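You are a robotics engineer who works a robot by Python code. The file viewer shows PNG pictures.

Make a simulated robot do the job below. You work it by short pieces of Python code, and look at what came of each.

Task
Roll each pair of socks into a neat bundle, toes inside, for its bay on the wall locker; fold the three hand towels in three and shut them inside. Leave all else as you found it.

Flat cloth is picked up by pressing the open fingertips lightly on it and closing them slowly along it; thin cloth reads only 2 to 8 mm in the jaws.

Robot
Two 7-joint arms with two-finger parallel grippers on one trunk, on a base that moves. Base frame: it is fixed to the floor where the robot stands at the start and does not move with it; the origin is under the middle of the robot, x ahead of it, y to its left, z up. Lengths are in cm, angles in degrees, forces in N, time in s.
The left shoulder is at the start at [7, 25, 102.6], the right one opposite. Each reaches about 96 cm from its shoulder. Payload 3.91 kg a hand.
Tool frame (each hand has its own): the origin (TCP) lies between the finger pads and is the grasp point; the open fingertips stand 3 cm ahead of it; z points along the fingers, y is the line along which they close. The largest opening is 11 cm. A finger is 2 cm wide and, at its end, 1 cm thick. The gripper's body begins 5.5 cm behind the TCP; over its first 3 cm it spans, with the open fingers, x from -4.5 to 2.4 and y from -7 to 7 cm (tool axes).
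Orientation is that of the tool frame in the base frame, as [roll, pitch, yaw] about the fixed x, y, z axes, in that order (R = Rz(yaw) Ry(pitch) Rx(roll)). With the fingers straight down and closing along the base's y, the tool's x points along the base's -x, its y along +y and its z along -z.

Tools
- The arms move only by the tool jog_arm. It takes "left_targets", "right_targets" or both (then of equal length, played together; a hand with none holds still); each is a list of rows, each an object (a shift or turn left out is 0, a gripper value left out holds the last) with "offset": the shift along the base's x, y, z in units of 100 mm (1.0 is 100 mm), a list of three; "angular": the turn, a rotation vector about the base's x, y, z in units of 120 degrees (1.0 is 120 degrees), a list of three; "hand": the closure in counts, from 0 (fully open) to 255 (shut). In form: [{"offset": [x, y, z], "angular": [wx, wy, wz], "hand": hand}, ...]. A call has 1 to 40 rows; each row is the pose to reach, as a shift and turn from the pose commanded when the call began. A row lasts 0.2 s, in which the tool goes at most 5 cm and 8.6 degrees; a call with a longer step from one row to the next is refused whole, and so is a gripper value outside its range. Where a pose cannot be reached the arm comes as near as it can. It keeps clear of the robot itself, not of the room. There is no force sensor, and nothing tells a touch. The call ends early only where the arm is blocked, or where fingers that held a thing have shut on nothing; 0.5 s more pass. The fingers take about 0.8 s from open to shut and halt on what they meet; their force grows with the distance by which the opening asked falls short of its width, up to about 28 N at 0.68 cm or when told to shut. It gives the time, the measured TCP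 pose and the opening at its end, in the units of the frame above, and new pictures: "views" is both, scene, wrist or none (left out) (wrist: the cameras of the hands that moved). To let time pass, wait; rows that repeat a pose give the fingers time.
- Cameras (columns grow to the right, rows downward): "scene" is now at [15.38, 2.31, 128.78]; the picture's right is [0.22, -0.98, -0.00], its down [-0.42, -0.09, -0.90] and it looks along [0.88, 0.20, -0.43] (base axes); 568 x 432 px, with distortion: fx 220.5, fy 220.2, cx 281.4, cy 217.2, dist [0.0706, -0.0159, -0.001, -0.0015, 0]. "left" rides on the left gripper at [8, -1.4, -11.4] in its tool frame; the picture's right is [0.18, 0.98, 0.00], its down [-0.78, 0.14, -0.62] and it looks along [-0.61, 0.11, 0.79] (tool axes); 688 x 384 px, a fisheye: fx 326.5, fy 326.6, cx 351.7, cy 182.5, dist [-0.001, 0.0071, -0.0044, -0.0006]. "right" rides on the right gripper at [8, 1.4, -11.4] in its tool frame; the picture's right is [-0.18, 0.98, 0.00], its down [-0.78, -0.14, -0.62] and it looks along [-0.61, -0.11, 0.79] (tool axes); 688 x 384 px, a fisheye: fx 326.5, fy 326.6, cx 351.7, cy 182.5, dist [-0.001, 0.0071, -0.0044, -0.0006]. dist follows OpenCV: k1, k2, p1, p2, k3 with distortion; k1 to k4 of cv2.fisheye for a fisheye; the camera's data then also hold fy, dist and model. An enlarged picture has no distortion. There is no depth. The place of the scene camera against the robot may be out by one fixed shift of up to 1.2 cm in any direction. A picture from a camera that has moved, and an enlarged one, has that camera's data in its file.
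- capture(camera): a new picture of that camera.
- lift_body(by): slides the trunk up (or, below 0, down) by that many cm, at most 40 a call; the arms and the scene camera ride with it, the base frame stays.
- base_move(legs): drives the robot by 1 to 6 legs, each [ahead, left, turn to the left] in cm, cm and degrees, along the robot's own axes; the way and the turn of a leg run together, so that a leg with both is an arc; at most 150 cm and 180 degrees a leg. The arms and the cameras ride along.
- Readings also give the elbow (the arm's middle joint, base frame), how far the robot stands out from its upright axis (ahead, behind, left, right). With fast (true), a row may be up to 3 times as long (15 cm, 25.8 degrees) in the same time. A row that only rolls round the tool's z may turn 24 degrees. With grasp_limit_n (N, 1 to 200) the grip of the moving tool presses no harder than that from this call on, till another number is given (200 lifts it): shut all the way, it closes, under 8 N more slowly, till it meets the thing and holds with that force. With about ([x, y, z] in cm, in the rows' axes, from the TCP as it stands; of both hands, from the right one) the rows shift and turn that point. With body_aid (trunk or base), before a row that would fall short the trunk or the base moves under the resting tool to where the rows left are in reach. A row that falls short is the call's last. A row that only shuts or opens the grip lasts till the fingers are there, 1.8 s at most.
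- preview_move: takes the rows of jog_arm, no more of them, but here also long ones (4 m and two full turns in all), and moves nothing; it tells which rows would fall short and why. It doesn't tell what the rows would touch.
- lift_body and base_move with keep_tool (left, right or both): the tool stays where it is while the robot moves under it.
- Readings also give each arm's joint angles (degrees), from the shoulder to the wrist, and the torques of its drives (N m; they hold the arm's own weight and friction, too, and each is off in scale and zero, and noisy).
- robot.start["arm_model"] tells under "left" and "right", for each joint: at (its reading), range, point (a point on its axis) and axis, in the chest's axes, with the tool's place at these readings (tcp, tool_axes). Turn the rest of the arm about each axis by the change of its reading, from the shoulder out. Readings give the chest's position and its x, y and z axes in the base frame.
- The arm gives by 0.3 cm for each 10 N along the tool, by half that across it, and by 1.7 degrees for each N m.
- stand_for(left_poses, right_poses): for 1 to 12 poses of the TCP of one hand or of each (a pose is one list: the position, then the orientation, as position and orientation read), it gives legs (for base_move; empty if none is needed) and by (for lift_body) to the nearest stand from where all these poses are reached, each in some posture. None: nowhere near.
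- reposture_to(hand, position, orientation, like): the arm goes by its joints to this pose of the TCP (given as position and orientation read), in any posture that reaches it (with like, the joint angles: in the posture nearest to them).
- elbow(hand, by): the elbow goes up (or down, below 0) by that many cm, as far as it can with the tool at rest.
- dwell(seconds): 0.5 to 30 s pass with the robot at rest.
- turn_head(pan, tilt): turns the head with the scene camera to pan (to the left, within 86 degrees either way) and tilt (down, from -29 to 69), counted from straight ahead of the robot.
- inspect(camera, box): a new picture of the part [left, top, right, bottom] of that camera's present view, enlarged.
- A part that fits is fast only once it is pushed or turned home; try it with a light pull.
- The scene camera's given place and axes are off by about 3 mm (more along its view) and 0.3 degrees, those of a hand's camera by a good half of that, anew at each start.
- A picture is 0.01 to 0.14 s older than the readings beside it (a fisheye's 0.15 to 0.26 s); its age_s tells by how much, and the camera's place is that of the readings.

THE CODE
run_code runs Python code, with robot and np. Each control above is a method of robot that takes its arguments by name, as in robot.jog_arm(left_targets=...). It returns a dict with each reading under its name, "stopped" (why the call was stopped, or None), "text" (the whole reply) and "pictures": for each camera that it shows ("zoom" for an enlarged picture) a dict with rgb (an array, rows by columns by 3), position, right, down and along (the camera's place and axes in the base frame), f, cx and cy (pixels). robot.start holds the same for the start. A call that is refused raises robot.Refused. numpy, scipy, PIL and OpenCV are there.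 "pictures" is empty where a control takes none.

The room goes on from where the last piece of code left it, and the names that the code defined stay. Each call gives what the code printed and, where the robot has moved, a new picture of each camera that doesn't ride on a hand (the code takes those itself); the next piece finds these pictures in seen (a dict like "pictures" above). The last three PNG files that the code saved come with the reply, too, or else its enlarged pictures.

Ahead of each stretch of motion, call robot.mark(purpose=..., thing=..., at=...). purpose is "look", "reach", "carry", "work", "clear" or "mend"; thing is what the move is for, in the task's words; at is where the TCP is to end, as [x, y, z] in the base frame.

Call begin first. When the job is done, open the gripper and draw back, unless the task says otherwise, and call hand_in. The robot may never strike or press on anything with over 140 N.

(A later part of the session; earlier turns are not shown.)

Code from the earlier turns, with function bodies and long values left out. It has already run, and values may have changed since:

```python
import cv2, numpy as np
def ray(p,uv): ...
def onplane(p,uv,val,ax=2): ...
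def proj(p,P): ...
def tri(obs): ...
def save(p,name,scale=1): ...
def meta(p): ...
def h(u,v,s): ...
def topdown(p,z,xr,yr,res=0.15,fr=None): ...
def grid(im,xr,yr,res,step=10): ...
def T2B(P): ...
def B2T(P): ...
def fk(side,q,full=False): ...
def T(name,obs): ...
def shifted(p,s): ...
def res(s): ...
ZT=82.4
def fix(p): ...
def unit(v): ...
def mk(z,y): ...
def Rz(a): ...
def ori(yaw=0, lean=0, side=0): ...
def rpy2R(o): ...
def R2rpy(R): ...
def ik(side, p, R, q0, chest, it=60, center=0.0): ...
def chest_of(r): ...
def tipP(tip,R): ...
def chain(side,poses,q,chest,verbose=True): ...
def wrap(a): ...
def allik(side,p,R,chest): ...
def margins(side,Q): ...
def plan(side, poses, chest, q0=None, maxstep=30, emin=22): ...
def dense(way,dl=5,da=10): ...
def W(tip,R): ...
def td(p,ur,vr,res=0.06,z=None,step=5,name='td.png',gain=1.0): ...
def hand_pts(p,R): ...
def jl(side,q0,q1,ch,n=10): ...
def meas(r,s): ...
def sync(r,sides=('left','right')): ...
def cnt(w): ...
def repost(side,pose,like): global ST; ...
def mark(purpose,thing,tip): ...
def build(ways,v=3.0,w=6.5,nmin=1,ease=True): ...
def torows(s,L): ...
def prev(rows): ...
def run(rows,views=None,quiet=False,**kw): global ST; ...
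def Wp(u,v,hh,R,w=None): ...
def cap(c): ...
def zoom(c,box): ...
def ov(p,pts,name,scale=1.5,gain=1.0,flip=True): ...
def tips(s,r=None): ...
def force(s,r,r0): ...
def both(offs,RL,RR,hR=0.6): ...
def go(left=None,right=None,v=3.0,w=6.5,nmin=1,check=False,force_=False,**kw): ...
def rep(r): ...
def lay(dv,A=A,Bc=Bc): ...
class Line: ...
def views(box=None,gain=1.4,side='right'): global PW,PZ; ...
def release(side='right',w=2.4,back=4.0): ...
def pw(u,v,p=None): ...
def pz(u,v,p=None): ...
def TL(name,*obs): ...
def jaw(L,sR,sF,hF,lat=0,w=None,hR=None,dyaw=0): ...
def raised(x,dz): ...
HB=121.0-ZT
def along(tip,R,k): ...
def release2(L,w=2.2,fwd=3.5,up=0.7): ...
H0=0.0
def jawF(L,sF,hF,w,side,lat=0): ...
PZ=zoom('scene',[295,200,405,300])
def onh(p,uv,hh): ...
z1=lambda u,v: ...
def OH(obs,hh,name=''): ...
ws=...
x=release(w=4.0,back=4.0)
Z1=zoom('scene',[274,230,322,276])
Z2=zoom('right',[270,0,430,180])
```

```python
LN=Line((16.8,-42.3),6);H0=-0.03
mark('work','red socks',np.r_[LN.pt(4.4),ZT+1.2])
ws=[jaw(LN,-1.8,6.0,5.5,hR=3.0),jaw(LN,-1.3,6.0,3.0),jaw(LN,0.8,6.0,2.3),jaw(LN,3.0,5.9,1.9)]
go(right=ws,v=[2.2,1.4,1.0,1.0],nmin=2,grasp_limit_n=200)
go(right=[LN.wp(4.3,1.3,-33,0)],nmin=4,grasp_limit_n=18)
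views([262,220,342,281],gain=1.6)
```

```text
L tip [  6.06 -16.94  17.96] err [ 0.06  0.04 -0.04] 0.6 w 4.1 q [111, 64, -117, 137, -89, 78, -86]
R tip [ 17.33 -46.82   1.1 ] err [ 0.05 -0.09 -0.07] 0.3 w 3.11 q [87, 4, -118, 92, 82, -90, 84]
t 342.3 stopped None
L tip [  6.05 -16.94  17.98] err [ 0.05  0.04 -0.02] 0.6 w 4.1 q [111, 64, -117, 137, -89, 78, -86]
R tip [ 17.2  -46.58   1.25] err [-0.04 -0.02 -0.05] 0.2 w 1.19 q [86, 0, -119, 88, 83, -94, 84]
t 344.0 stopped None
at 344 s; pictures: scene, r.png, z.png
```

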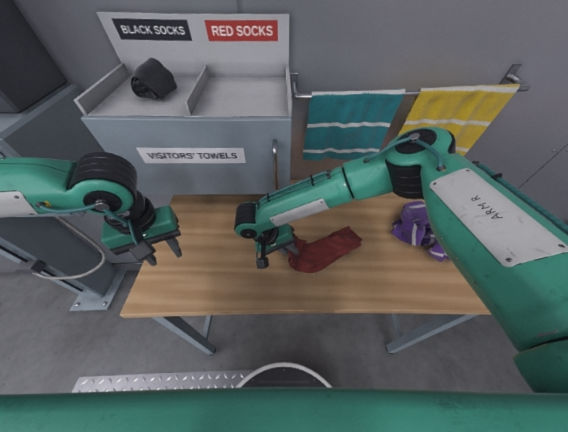

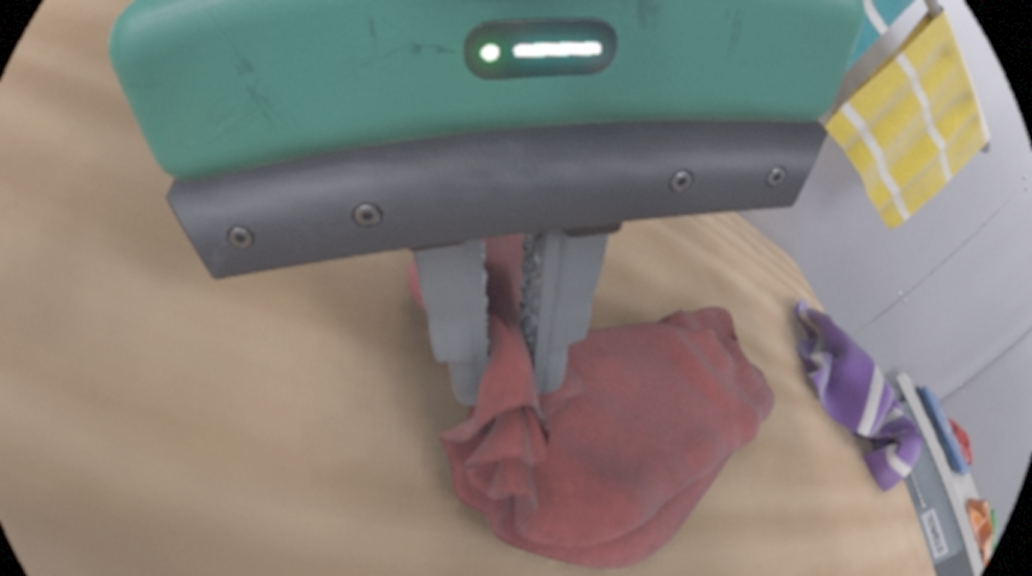

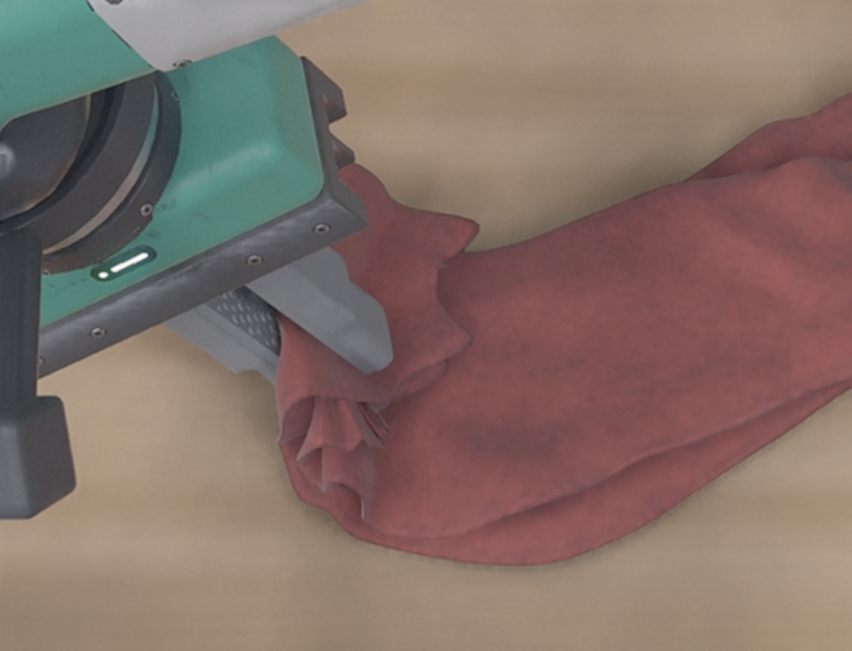

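```python
mark('work','red socks',np.r_[LN.pt(9.6),ZT+3.2])
ws=[LN.wp(4.2,3.8,-18,dyaw=2),LN.wp(5.2,5.4,5,dyaw=5),LN.wp(7.6,5.0,32,dyaw=8,lat=0.1),LN.wp(9.6,3.3,52,dyaw=10,lat=0.3)]
go(right=ws,v=1.6,w=7)
views([272,215,352,276],gain=1.6)
```

```text
L tip [  6.04 -16.93  17.97] err [ 0.04  0.06 -0.03] 0.6 w 4.1 q [111, 64, -117, 137, -90, 78, -86]
R tip [ 18.19 -51.92   3.26] err [ 0.08 -0.1  -0.03] 0.5 w 1.06 q [62, 45, -87, 96, 121, -52, 11]
t 347.4 stopped None
at 348 s; pictures: scene, r.png, z.png
```

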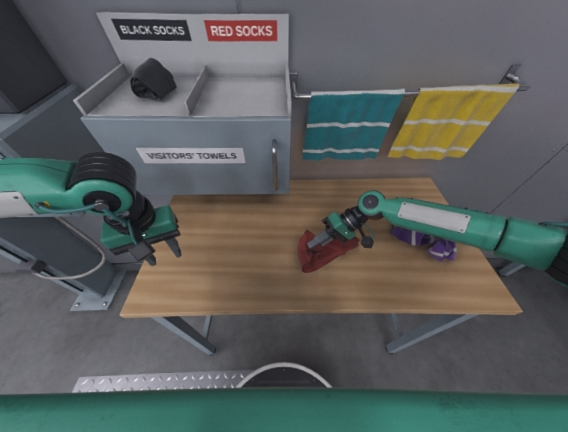

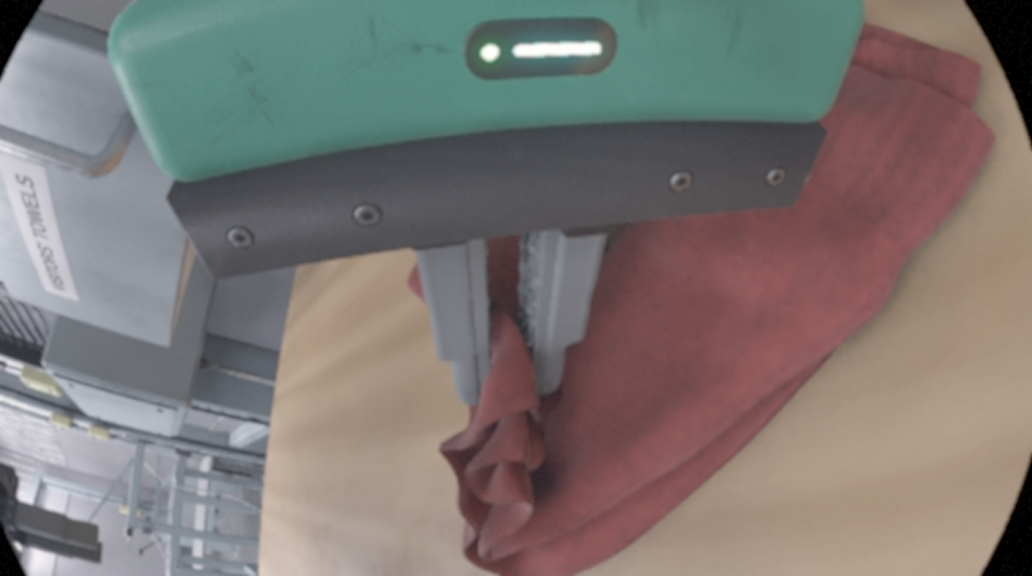

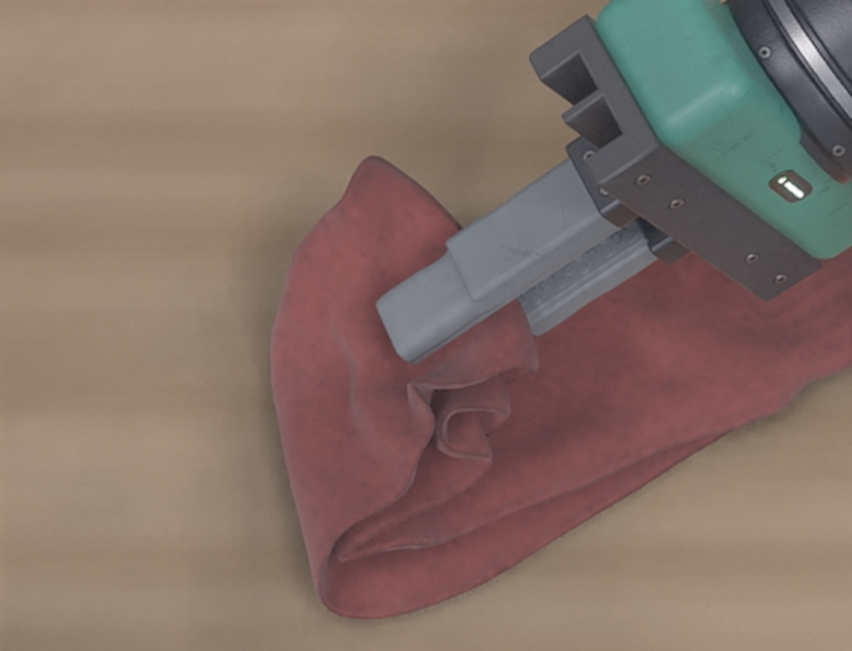

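```python
L2=Line(LN.pt(9.6,0.3),16)
mark('clear','red socks',np.r_[L2.pt(4),ZT+7])
go(right=[L2.wp(0.1,2.7,52)],v=1.6,quiet=True)
x=release2(L2,w=2.6,fwd=4.0,up=1.0)
go(right=x+[L2.wp(3.5,8.5,25,6.0)],v=[1.5,1.5,2.2],nmin=[3,2,2],grasp_limit_n=200)
views([280,215,370,283],gain=1.6)
td(PZ,(4,32),(-74,-42),res=0.04,z=ZT+1.0,step=2,gain=1.6)
```

```text
L tip [  6.03 -16.95  17.97] err [ 0.04  0.03 -0.03] 0.6 w 4.1 q [111, 64, -117, 137, -90, 78, -86]
R tip [ 19.08 -55.2    8.46] err [-0.01 -0.03 -0.04] 0.4 w 5.98 q [81, 45, -98, 106, 98, -61, 40]
t 351.0 stopped None
at 351 s; pictures: scene, r.png, z.png, td.png
```

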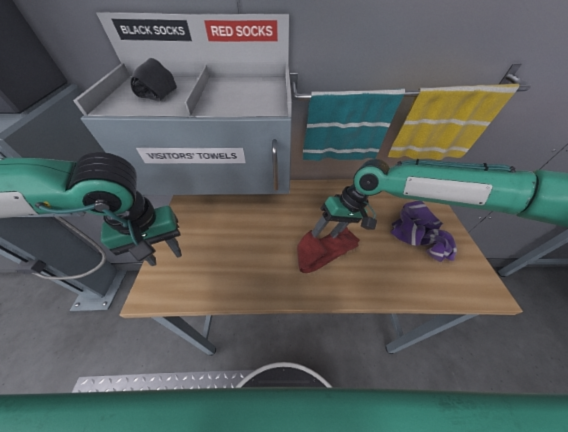

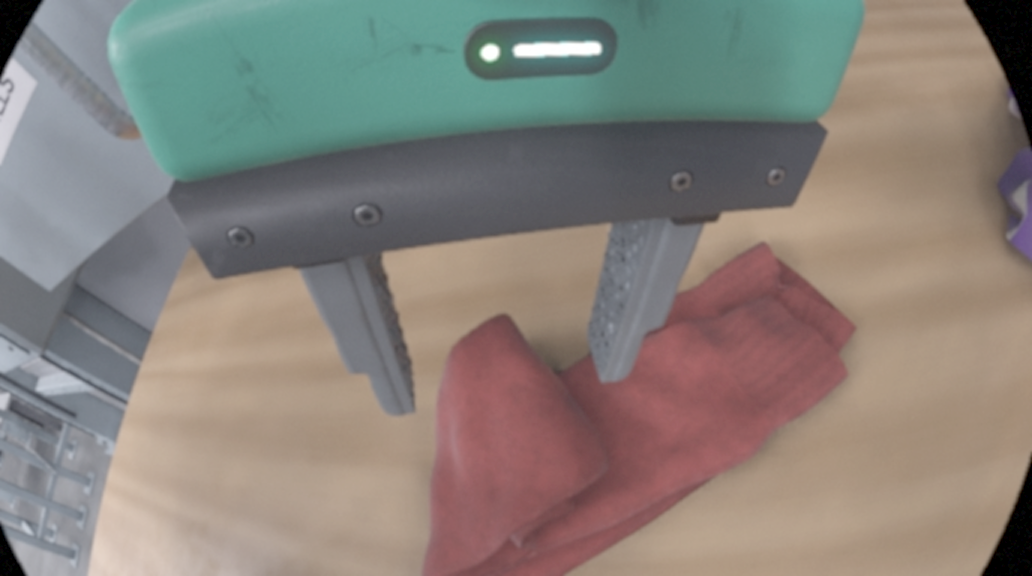

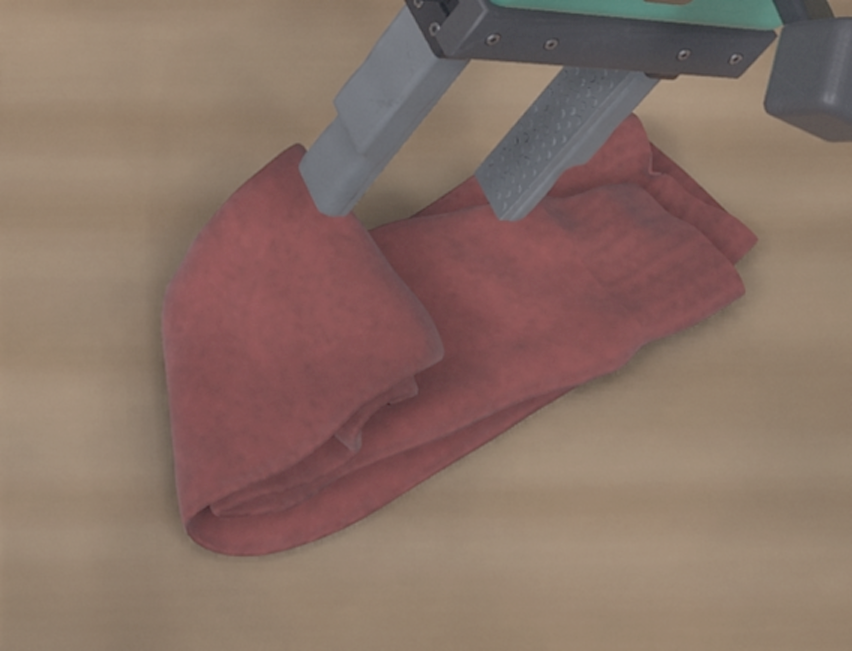

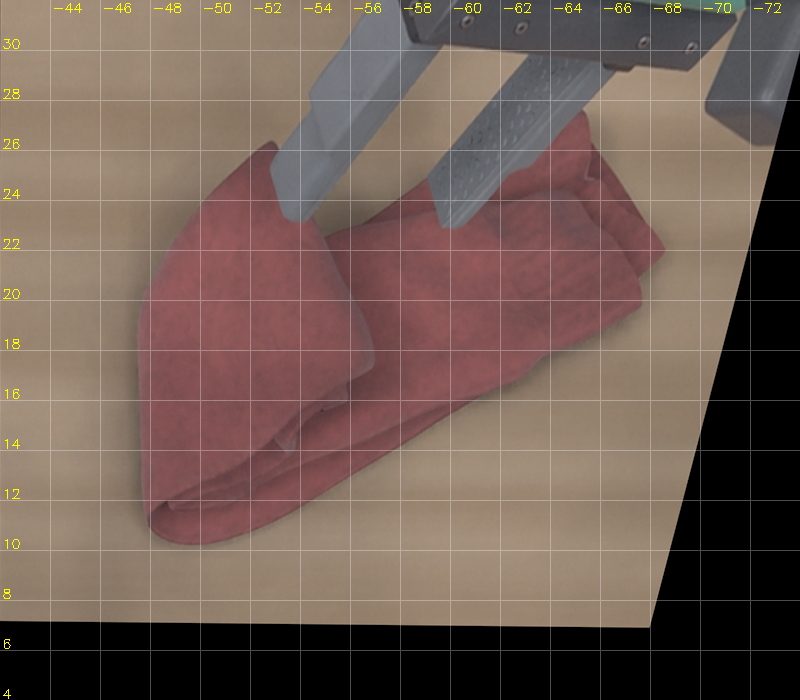

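```python
LN=Line((16.6,-48.9),25)
TL('front near',pw(606,470),pz(442,355))
TL('front far',pw(503,315),pz(301,144))
TL('cuff far',pw(764,243),pz(634,114))
TL('cuff lower near',pw(856,328),pz(758,240))
TL('cuff upper near',pw(847,374),pz(745,292))
for hh in (1,2):
    OH(pw(437,420),hh,'rear');OH(pw(430,520),hh,'rear');OH(pz(186,525),hh,'rear near');OH(pz(163,320),hh,'rear far')
```

```text
front near [ 17.5 -57.   83.1] loc [ 7.7 -2.6  0.7] [0.06, 0.06]
front far [ 24.8 -52.6  85.7] loc [6.8 5.8 3.3] [0.12, 0.12]
cuff far [ 30.3 -66.6  80.1] loc [21.8  4.9 -2.3] [0.15, 0.15]
cuff lower near [ 23.9 -70.1  80.4] loc [22.3 -2.4 -2. ] [0.28, 0.28]
cuff upper near [ 21.2 -68.8  81. ] loc [20.  -4.2 -1.4] [0.24, 0.24]
rear [ 20.5 -47.9] loc [0.7 3.9 1. ]
rear [ 15.  -48.2] loc [-1.3 -1.1  1. ]
rear near [ 11.3 -47.9] loc [-3.1 -4.4  1. ]
rear far [ 18.9 -47.6] loc [-0.2  2.7  1. ]
rear [ 20.1 -48.6] loc [1.2 3.3 2. ]
rear [ 14.9 -48.9] loc [-0.7 -1.5  2. ]
rear near [ 10.8 -47.8] loc [-3.4 -4.8  2. ]
rear far [ 18.3 -47.5] loc [-0.6  2.1  2. ]
at 351 s; pictures: none, as the robot has not moved
```

```python
mark('work','red socks',np.r_[LN.pt(3.8),ZT+1.3])
ws=[LN.wp(4.0,8.0,-3,8.5),jaw(LN,-3.1,5.4,5.8,hR=3.2),jaw(LN,-2.6,5.3,3.8),jaw(LN,0.2,5.3,2.9),jaw(LN,2.6,5.2,2.2)]
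go(right=ws,v=[2.5,2.2,1.4,1.1,1.0],nmin=2,grasp_limit_n=200)
go(right=[LN.wp(3.8,1.4,-36,0)],nmin=4,grasp_limit_n=18)
views([278,218,358,279],gain=1.6)
```

```text
L tip [  6.04 -16.95  17.98] err [ 0.05  0.03 -0.02] 0.6 w 4.1 q [111, 64, -117, 137, -90, 78, -86]
R tip [ 18.24 -52.47   1.3 ] err [-0.   -0.04 -0.05] 0.0 w 3.1 q [87, 10, -120, 101, 69, -92, 72]
t 355.2 stopped None
L tip [  6.04 -16.96  17.98] err [ 0.05  0.03 -0.02] 0.6 w 4.1 q [111, 64, -117, 137, -90, 78, -86]
R tip [ 18.15 -52.4    1.32] err [-0.06 -0.05 -0.09] 0.3 w 1.22 q [87, 8, -121, 100, 69, -95, 73]
t 356.5 stopped None
at 357 s; pictures: scene, r.png, z.png
```

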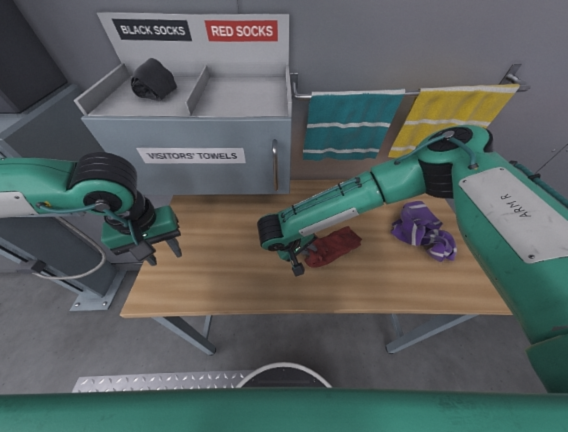

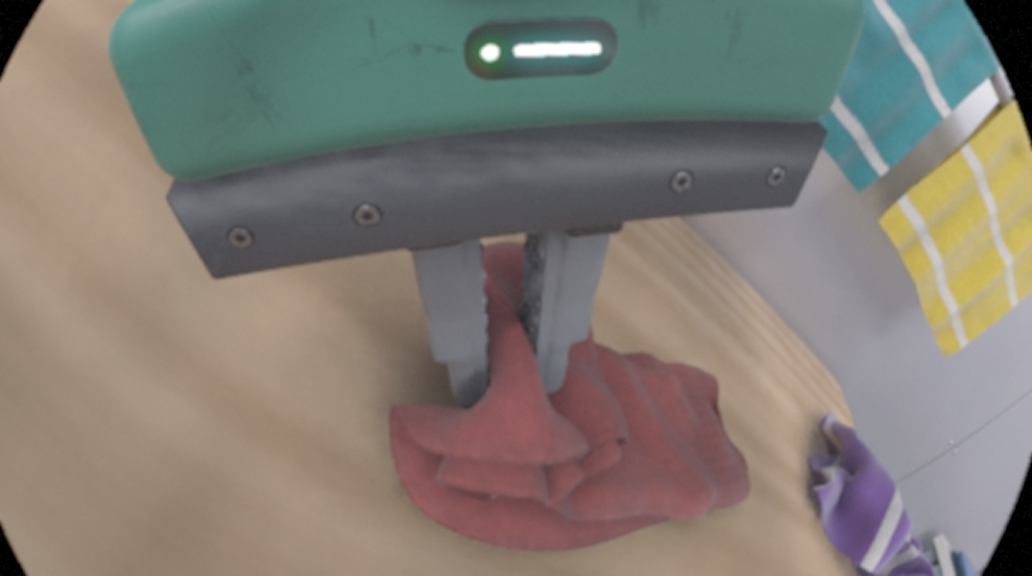

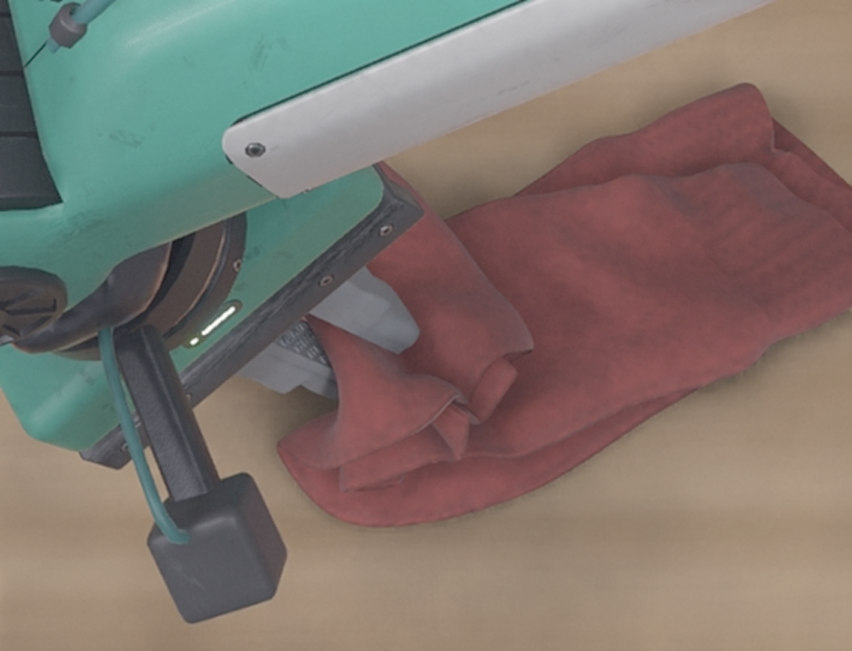

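```python
mark('work','red socks',np.r_[LN.pt(10.0,-1),ZT+3.2])
ws=[LN.wp(3.9,3.9,-20,lat=-0.2),LN.wp(5.0,5.5,4,lat=-0.5,dyaw=1),LN.wp(7.6,5.2,31,dyaw=2,lat=-0.8),LN.wp(9.9,3.5,52,dyaw=3,lat=-1.0)]
go(right=ws,v=1.6,w=7)
views([285,213,365,274],gain=1.6)
```

```text
L tip [  6.03 -16.95  17.98] err [ 0.04  0.03 -0.02] 0.6 w 4.1 q [111, 64, -117, 137, -90, 78, -86]
R tip [ 19.88 -58.32   3.4 ] err [-0.02 -0.03 -0.1 ] 0.5 w 1.01 q [66, 46, -89, 85, 128, -68, -6]
t 359.8 stopped None
at 360 s; pictures: scene, r.png, z.png
```

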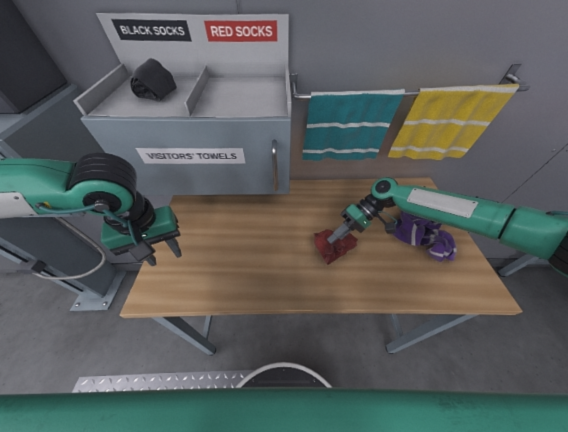

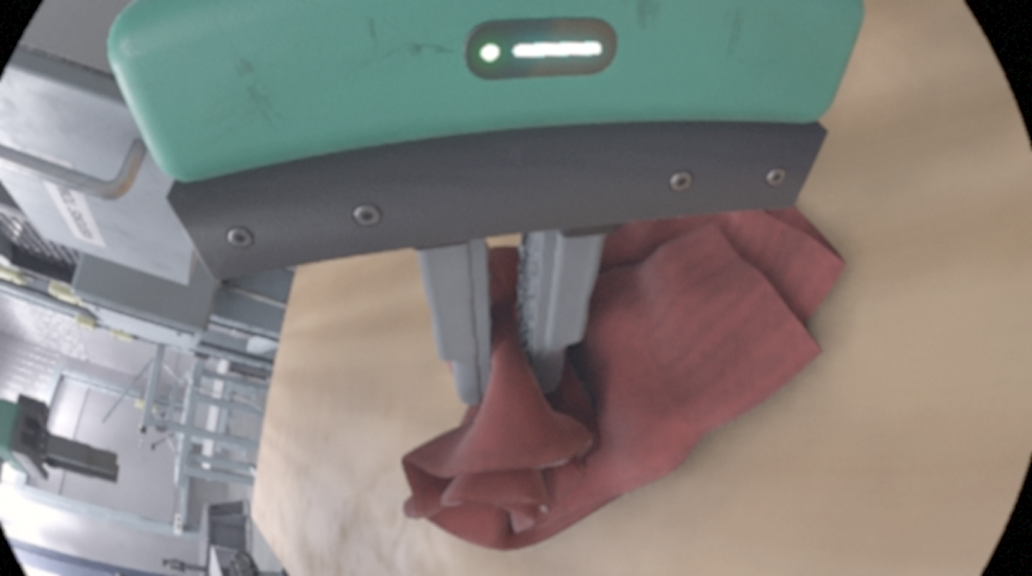

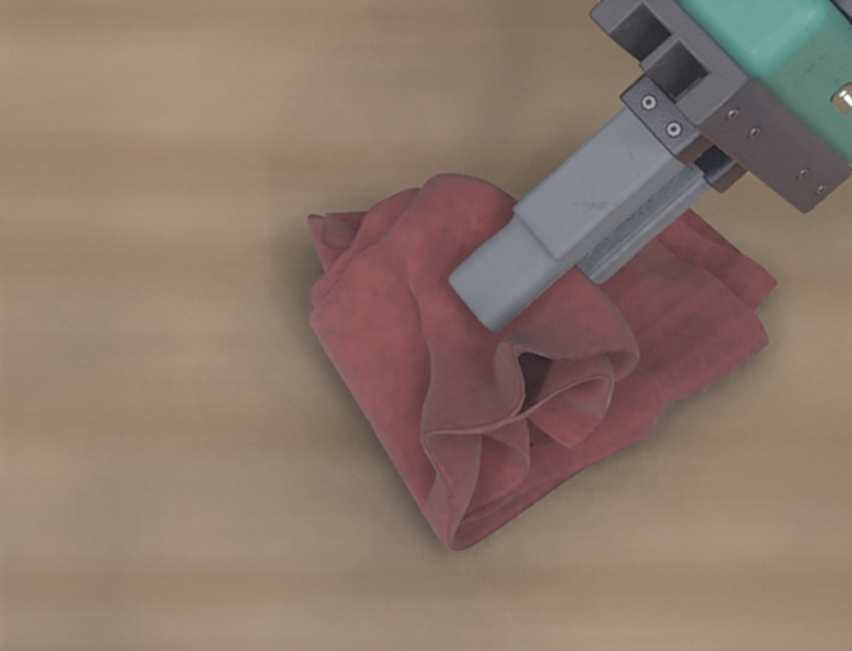

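```python
L2=Line(LN.pt(9.9,-1.0),28)
mark('clear','red socks',np.r_[L2.pt(2),ZT+9])
go(right=[L2.wp(0.0,2.9,52)],v=1.6,quiet=True)
x=release2(L2,w=2.8,fwd=4.2,up=1.0)
go(right=x+[L2.wp(2.5,9.5,20,7.0)],v=[1.5,1.5,2.2],nmin=[3,2,2],grasp_limit_n=200)
views([295,213,375,274],gain=1.6)
td(PZ,(8,32),(-74,-48),res=0.035,z=ZT+1.0,step=2,gain=1.6)
```

```text
L tip [  6.05 -16.93  17.97] err [ 0.05  0.05 -0.03] 0.6 w 4.1 q [111, 64, -117, 137, -90, 78, -86]
R tip [ 21.09 -60.55   9.4 ] err [ 0.04 -0.04 -0.1 ] 0.2 w 6.98 q [84, 46, -99, 101, 102, -70, 23]
t 363.4 stopped None
at 364 s; pictures: scene, r.png, z.png, td.png
```

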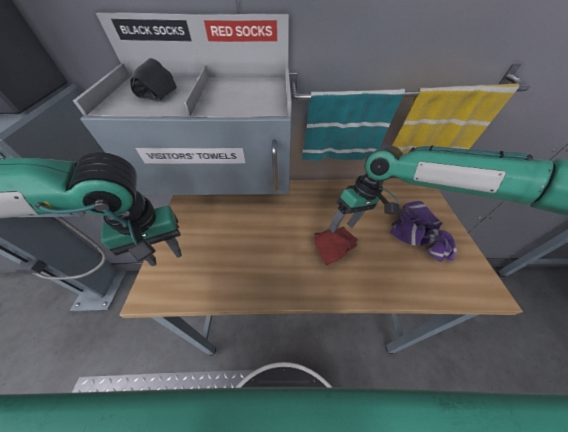

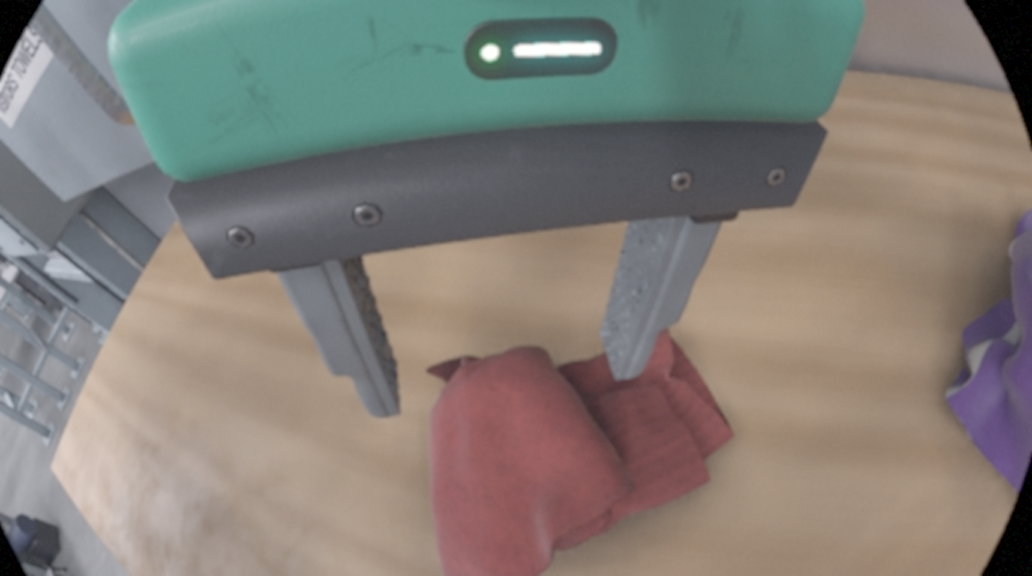

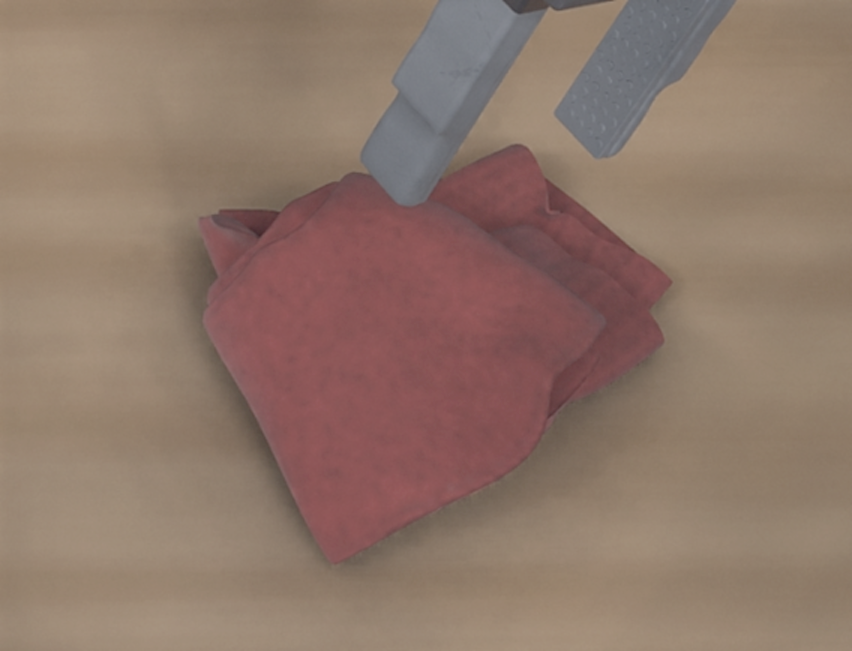

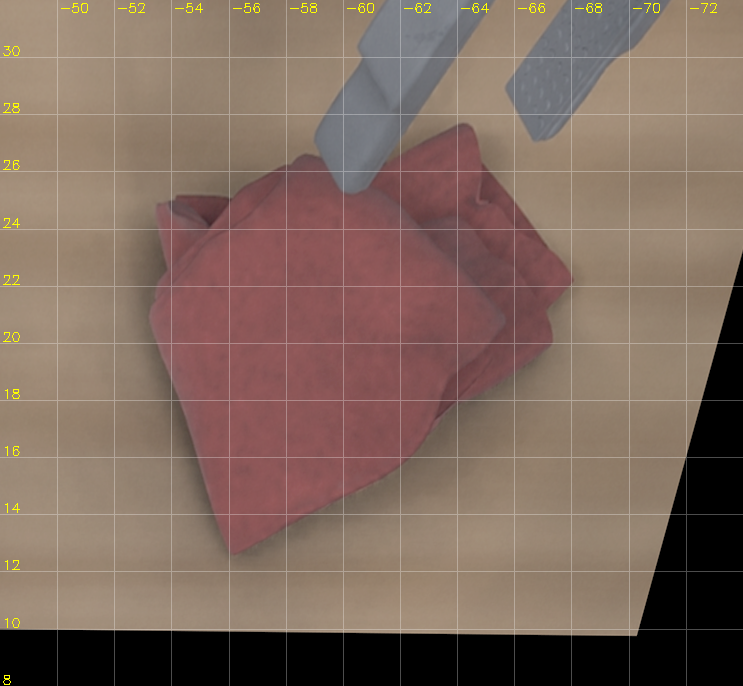

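```python
Zb=zoom('scene',[115,45,195,110]);ov(Zb,[],'zb.png',1.6,gain=2.2,flip=False)
td(Zb,(32,56),(-24,2),res=0.04,z=ZT+HB+3,step=2,gain=2.2)
Z2=zoom('right',[220,0,430,190]);ov(Z2,[],'z2.png',1.4,gain=1.8,flip=True)
```

```text
at 364 s; pictures: zb.png, td.png, z2.png
```

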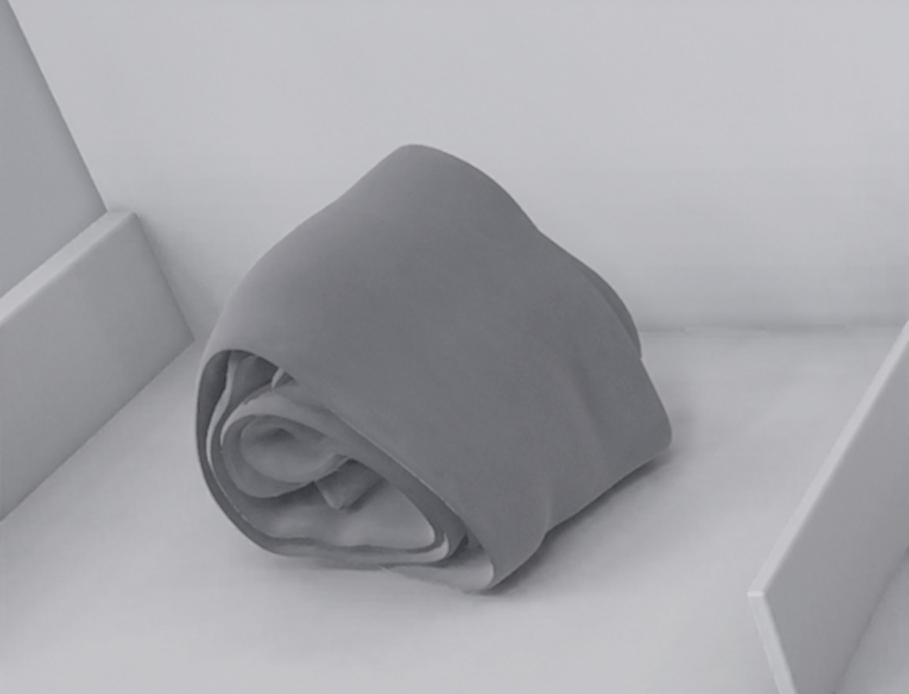

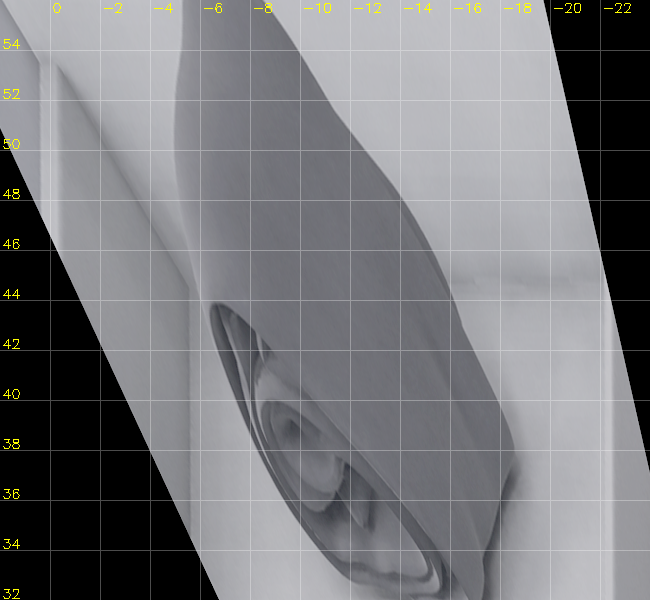

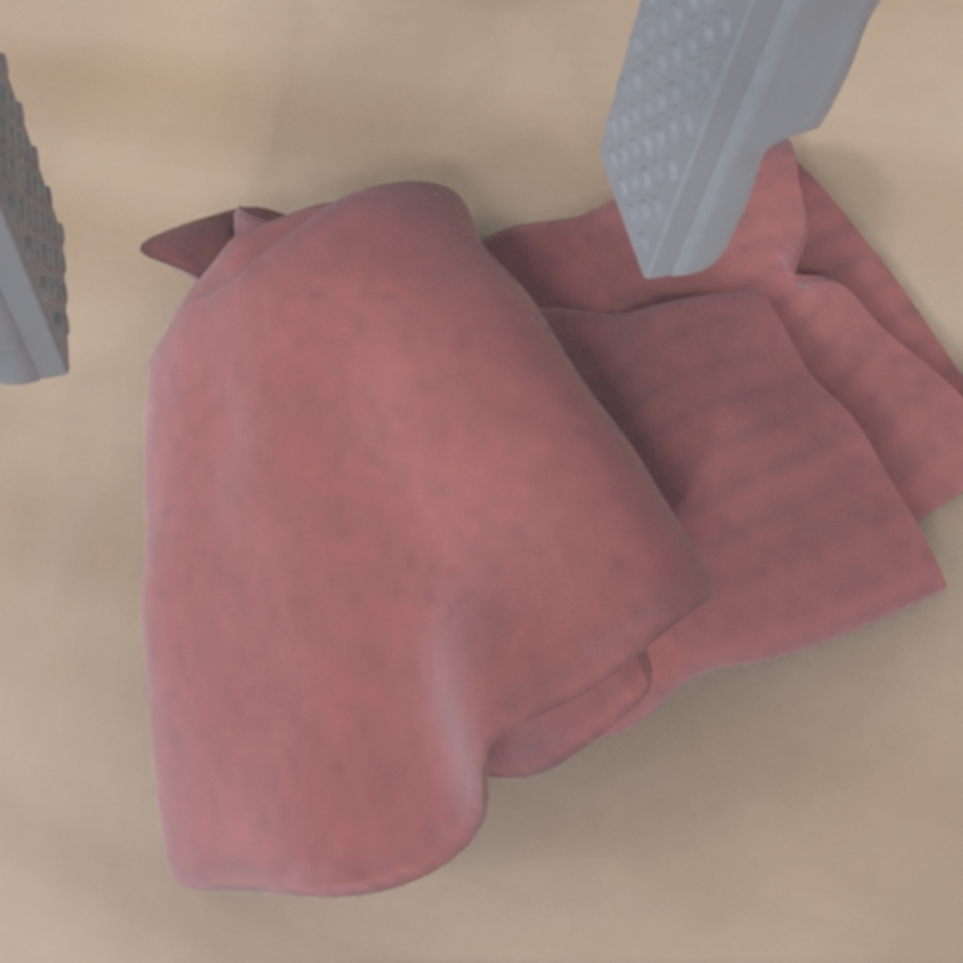

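```python
LN=Line((17.2,-54.6),31)
mark('work','red socks',np.r_[LN.pt(5.3),ZT+1.4])
ws=[LN.wp(4.6,9.0,-6,9.0),jaw(LN,-2.4,6.9,6.8,hR=3.2),jaw(LN,-1.8,6.9,4.8),jaw(LN,1.2,7.0,3.5),jaw(LN,4.0,6.9,2.4)]
go(right=ws,v=[2.5,2.2,1.4,1.1,1.0],nmin=2,grasp_limit_n=200)
go(right=[LN.wp(5.3,1.5,-38,0)],nmin=4,grasp_limit_n=18)
views([292,213,372,274],gain=1.6)
```

```text
L tip [  6.06 -16.97  17.97] err [ 0.06  0.01 -0.03] 0.6 w 4.1 q [111, 64, -117, 137, -90, 78, -86]
R tip [ 20.03 -59.37   1.32] err [ 0.03 -0.1  -0.13] 0.3 w 3.44 q [87, 21, -120, 106, 60, -90, 62]
t 367.0 stopped None
L tip [  6.05 -16.94  17.98] err [ 0.05  0.05 -0.02] 0.6 w 4.1 q [111, 64, -117, 137, -90, 78, -86]
R tip [ 19.92 -59.23   1.39] err [-0.01 -0.09 -0.1 ] 0.3 w 1.31 q [87, 18, -122, 106, 59, -94, 65]
t 368.4 stopped None
at 369 s; pictures: scene, r.png, z.png
```

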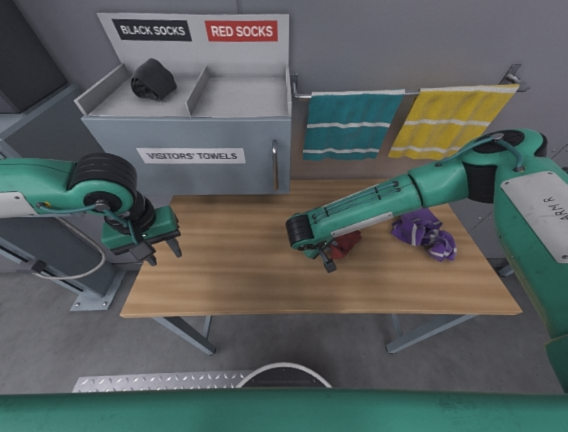

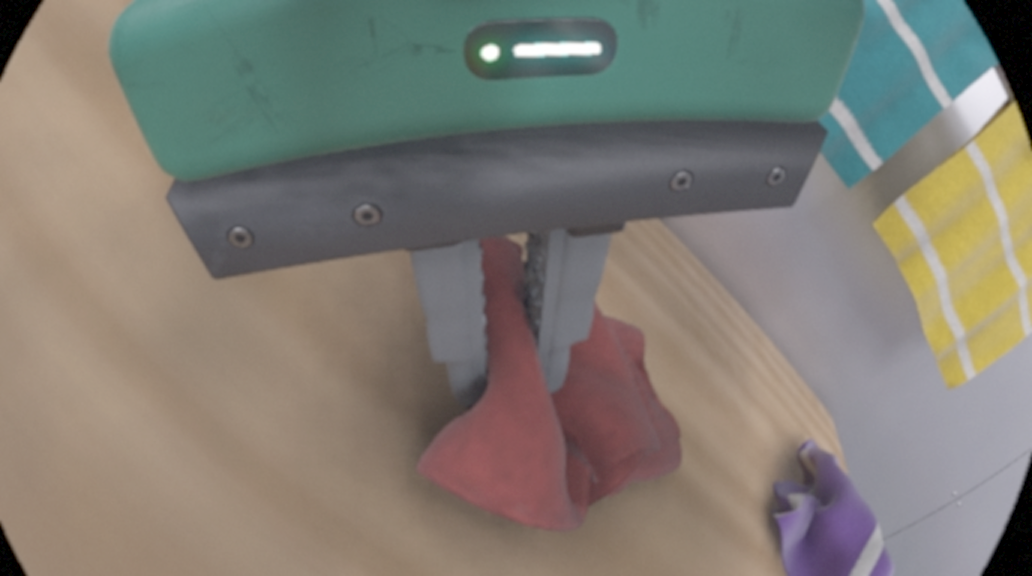

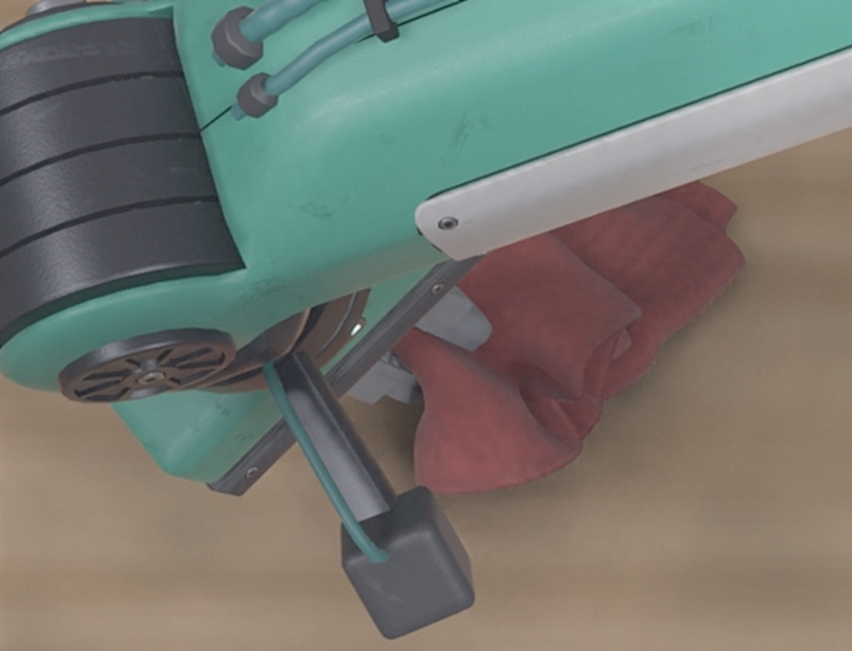

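```python
mark('work','red socks',np.r_[LN.pt(8.5),ZT+5.2])
ws=[LN.wp(5.5,3.9,-20),LN.wp(6.6,5.4,6,dyaw=1),LN.wp(8.6,5.3,34,dyaw=2)]
go(right=ws,v=1.6,w=7)
views([300,208,380,269],gain=1.6)
```

```text
L tip [  6.04 -16.97  17.99] err [ 0.04  0.01 -0.01] 0.6 w 4.1 q [111, 64, -117, 137, -89, 78, -86]
R tip [ 21.63 -62.09   5.25] err [-0.03 -0.13 -0.05] 0.6 w 1.21 q [77, 47, -97, 90, 116, -69, 1]
t 371.5 stopped None
at 372 s; pictures: scene, r.png, z.png
```

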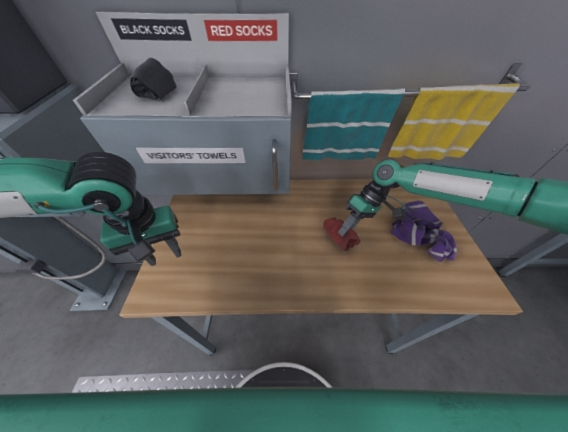

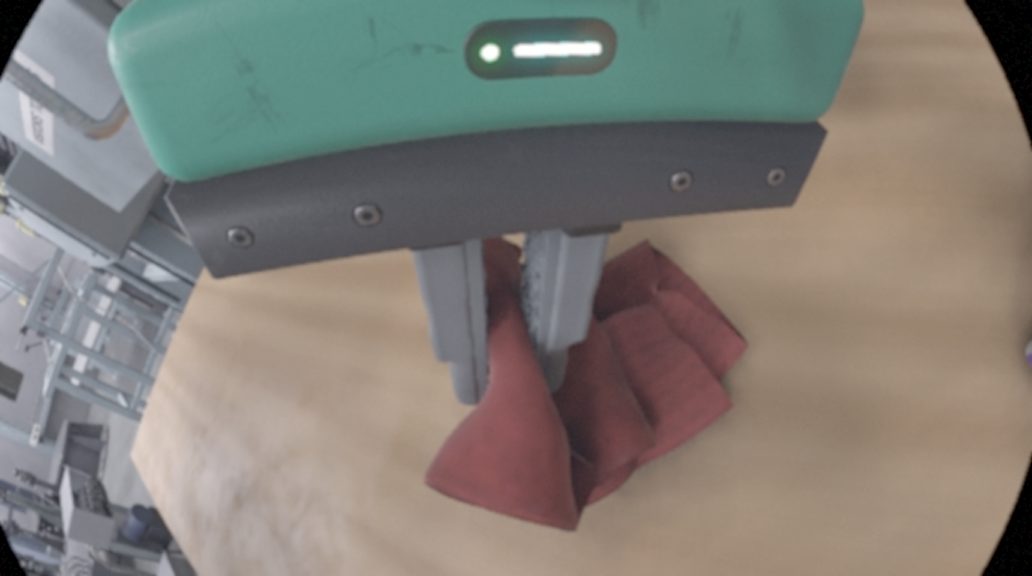

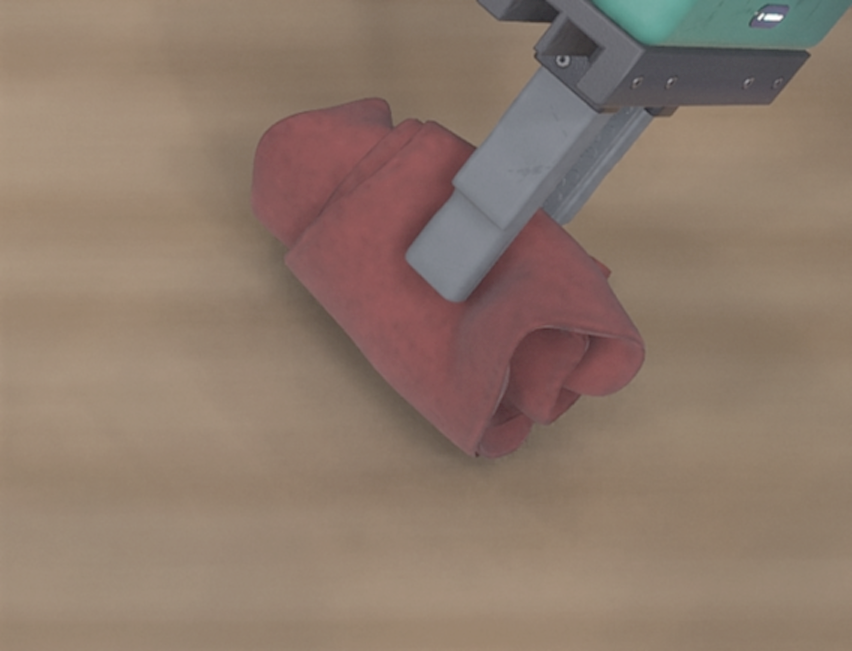

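```python
OH(pw(747,342),0.3,'cuff lower near');OH(pw(733,405),0.5,'cuff upper near');OH(pw(648,241),0.4,'cuff far');OH(pw(655,440),1.2,'packet front');OH(pw(600,320),1.2,'packet front')
OH(pz(478,456),2.0,'rear near');OH(pz(287,260),2.5,'rear far');OH(pz(255,200),3,'core');OH(pz(380,100),4,'core');OH(pz(645,360),6,'heel')
```

```text
cuff lower near [ 25.5 -69.1] loc [16.6 -0.4  0.3]
cuff upper near [ 22.9 -68.9] loc [15.2 -2.5  0.5]
cuff far [ 30. -64.] loc [14.7  6.1  0.4]
packet front [ 21.1 -66.5] loc [12.2 -2.8  1.2]
packet front [ 25.6 -63. ] loc [11.5  2.9  1.2]
rear near [ 17.2 -62.4] loc [ 6.7 -4.   2. ]
rear far [ 24.1 -57.6] loc [6.2 4.4 2.5]
core [ 26.1 -56.8] loc [6.5 6.5 3. ]
core [ 29.4 -61.1] loc [11.9  7.1  4. ]
heel [ 17.9 -66.5] loc [10.6 -5.5  6. ]
at 372 s; pictures: none, as the robot has not moved
```

```python
mark('work','red socks',np.r_[LN.pt(13.5),ZT+4.2])
ws=[LN.wp(11.2,5.6,46,dyaw=3,lat=0.1),LN.wp(13.8,4.4,54,dyaw=4,lat=0.2)]
go(right=ws,v=1.3,w=7)
views([305,205,385,266],gain=1.6)
```

```text
L tip [  6.06 -16.97  17.98] err [ 0.06  0.01 -0.02] 0.6 w 4.1 q [111, 64, -117, 137, -89, 78, -86]
R tip [ 24.52 -66.35   4.29] err [ 0.04 -0.04 -0.12] 0.3 w 1.19 q [69, 43, -90, 67, 134, -86, -21]
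t 373.4 stopped None
at 374 s; pictures: scene, r.png, z.png
```

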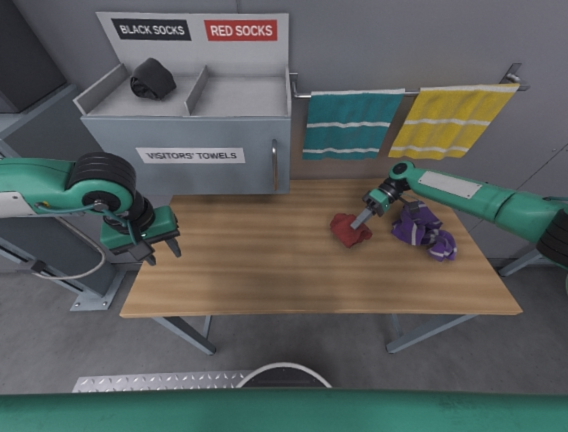

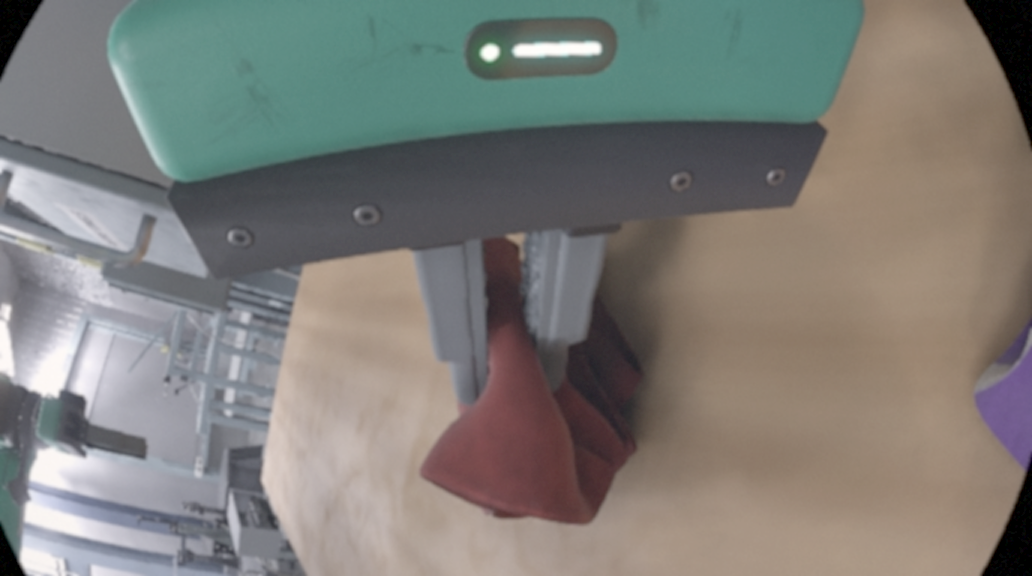

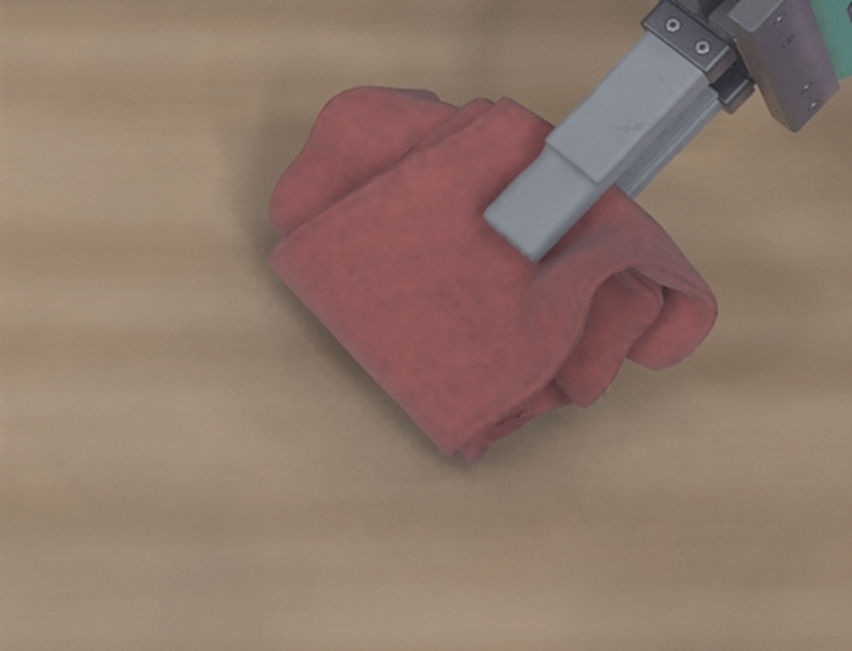

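```python
L2=Line(LN.pt(13.8,0.2),35)
mark('clear','red socks',np.r_[L2.pt(1.5),ZT+11])
go(right=[L2.wp(-0.4,3.5,54)],v=1.6,quiet=True)
x=release2(L2,w=3.0,fwd=4.4,up=1.0)
go(right=x+[L2.wp(1.5,11,15,9.0)],v=[1.5,1.5,2.2],nmin=[3,2,2],grasp_limit_n=200)
views([312,205,392,266],gain=1.6)
td(PZ,(12,36),(-78,-52),res=0.035,z=ZT+2.5,step=2,gain=1.6)
```

```text
L tip [  6.03 -16.93  17.97] err [ 0.03  0.05 -0.03] 0.6 w 4.1 q [111, 64, -117, 137, -90, 78, -86]
R tip [ 25.4  -67.56  11.  ] err [ 0.05 -0.    0.  ] 0.4 w 8.98 q [88, 48, -100, 94, 102, -76, 8]
t 378.2 stopped None
at 378 s; pictures: scene, r.png, z.png, td.png
```

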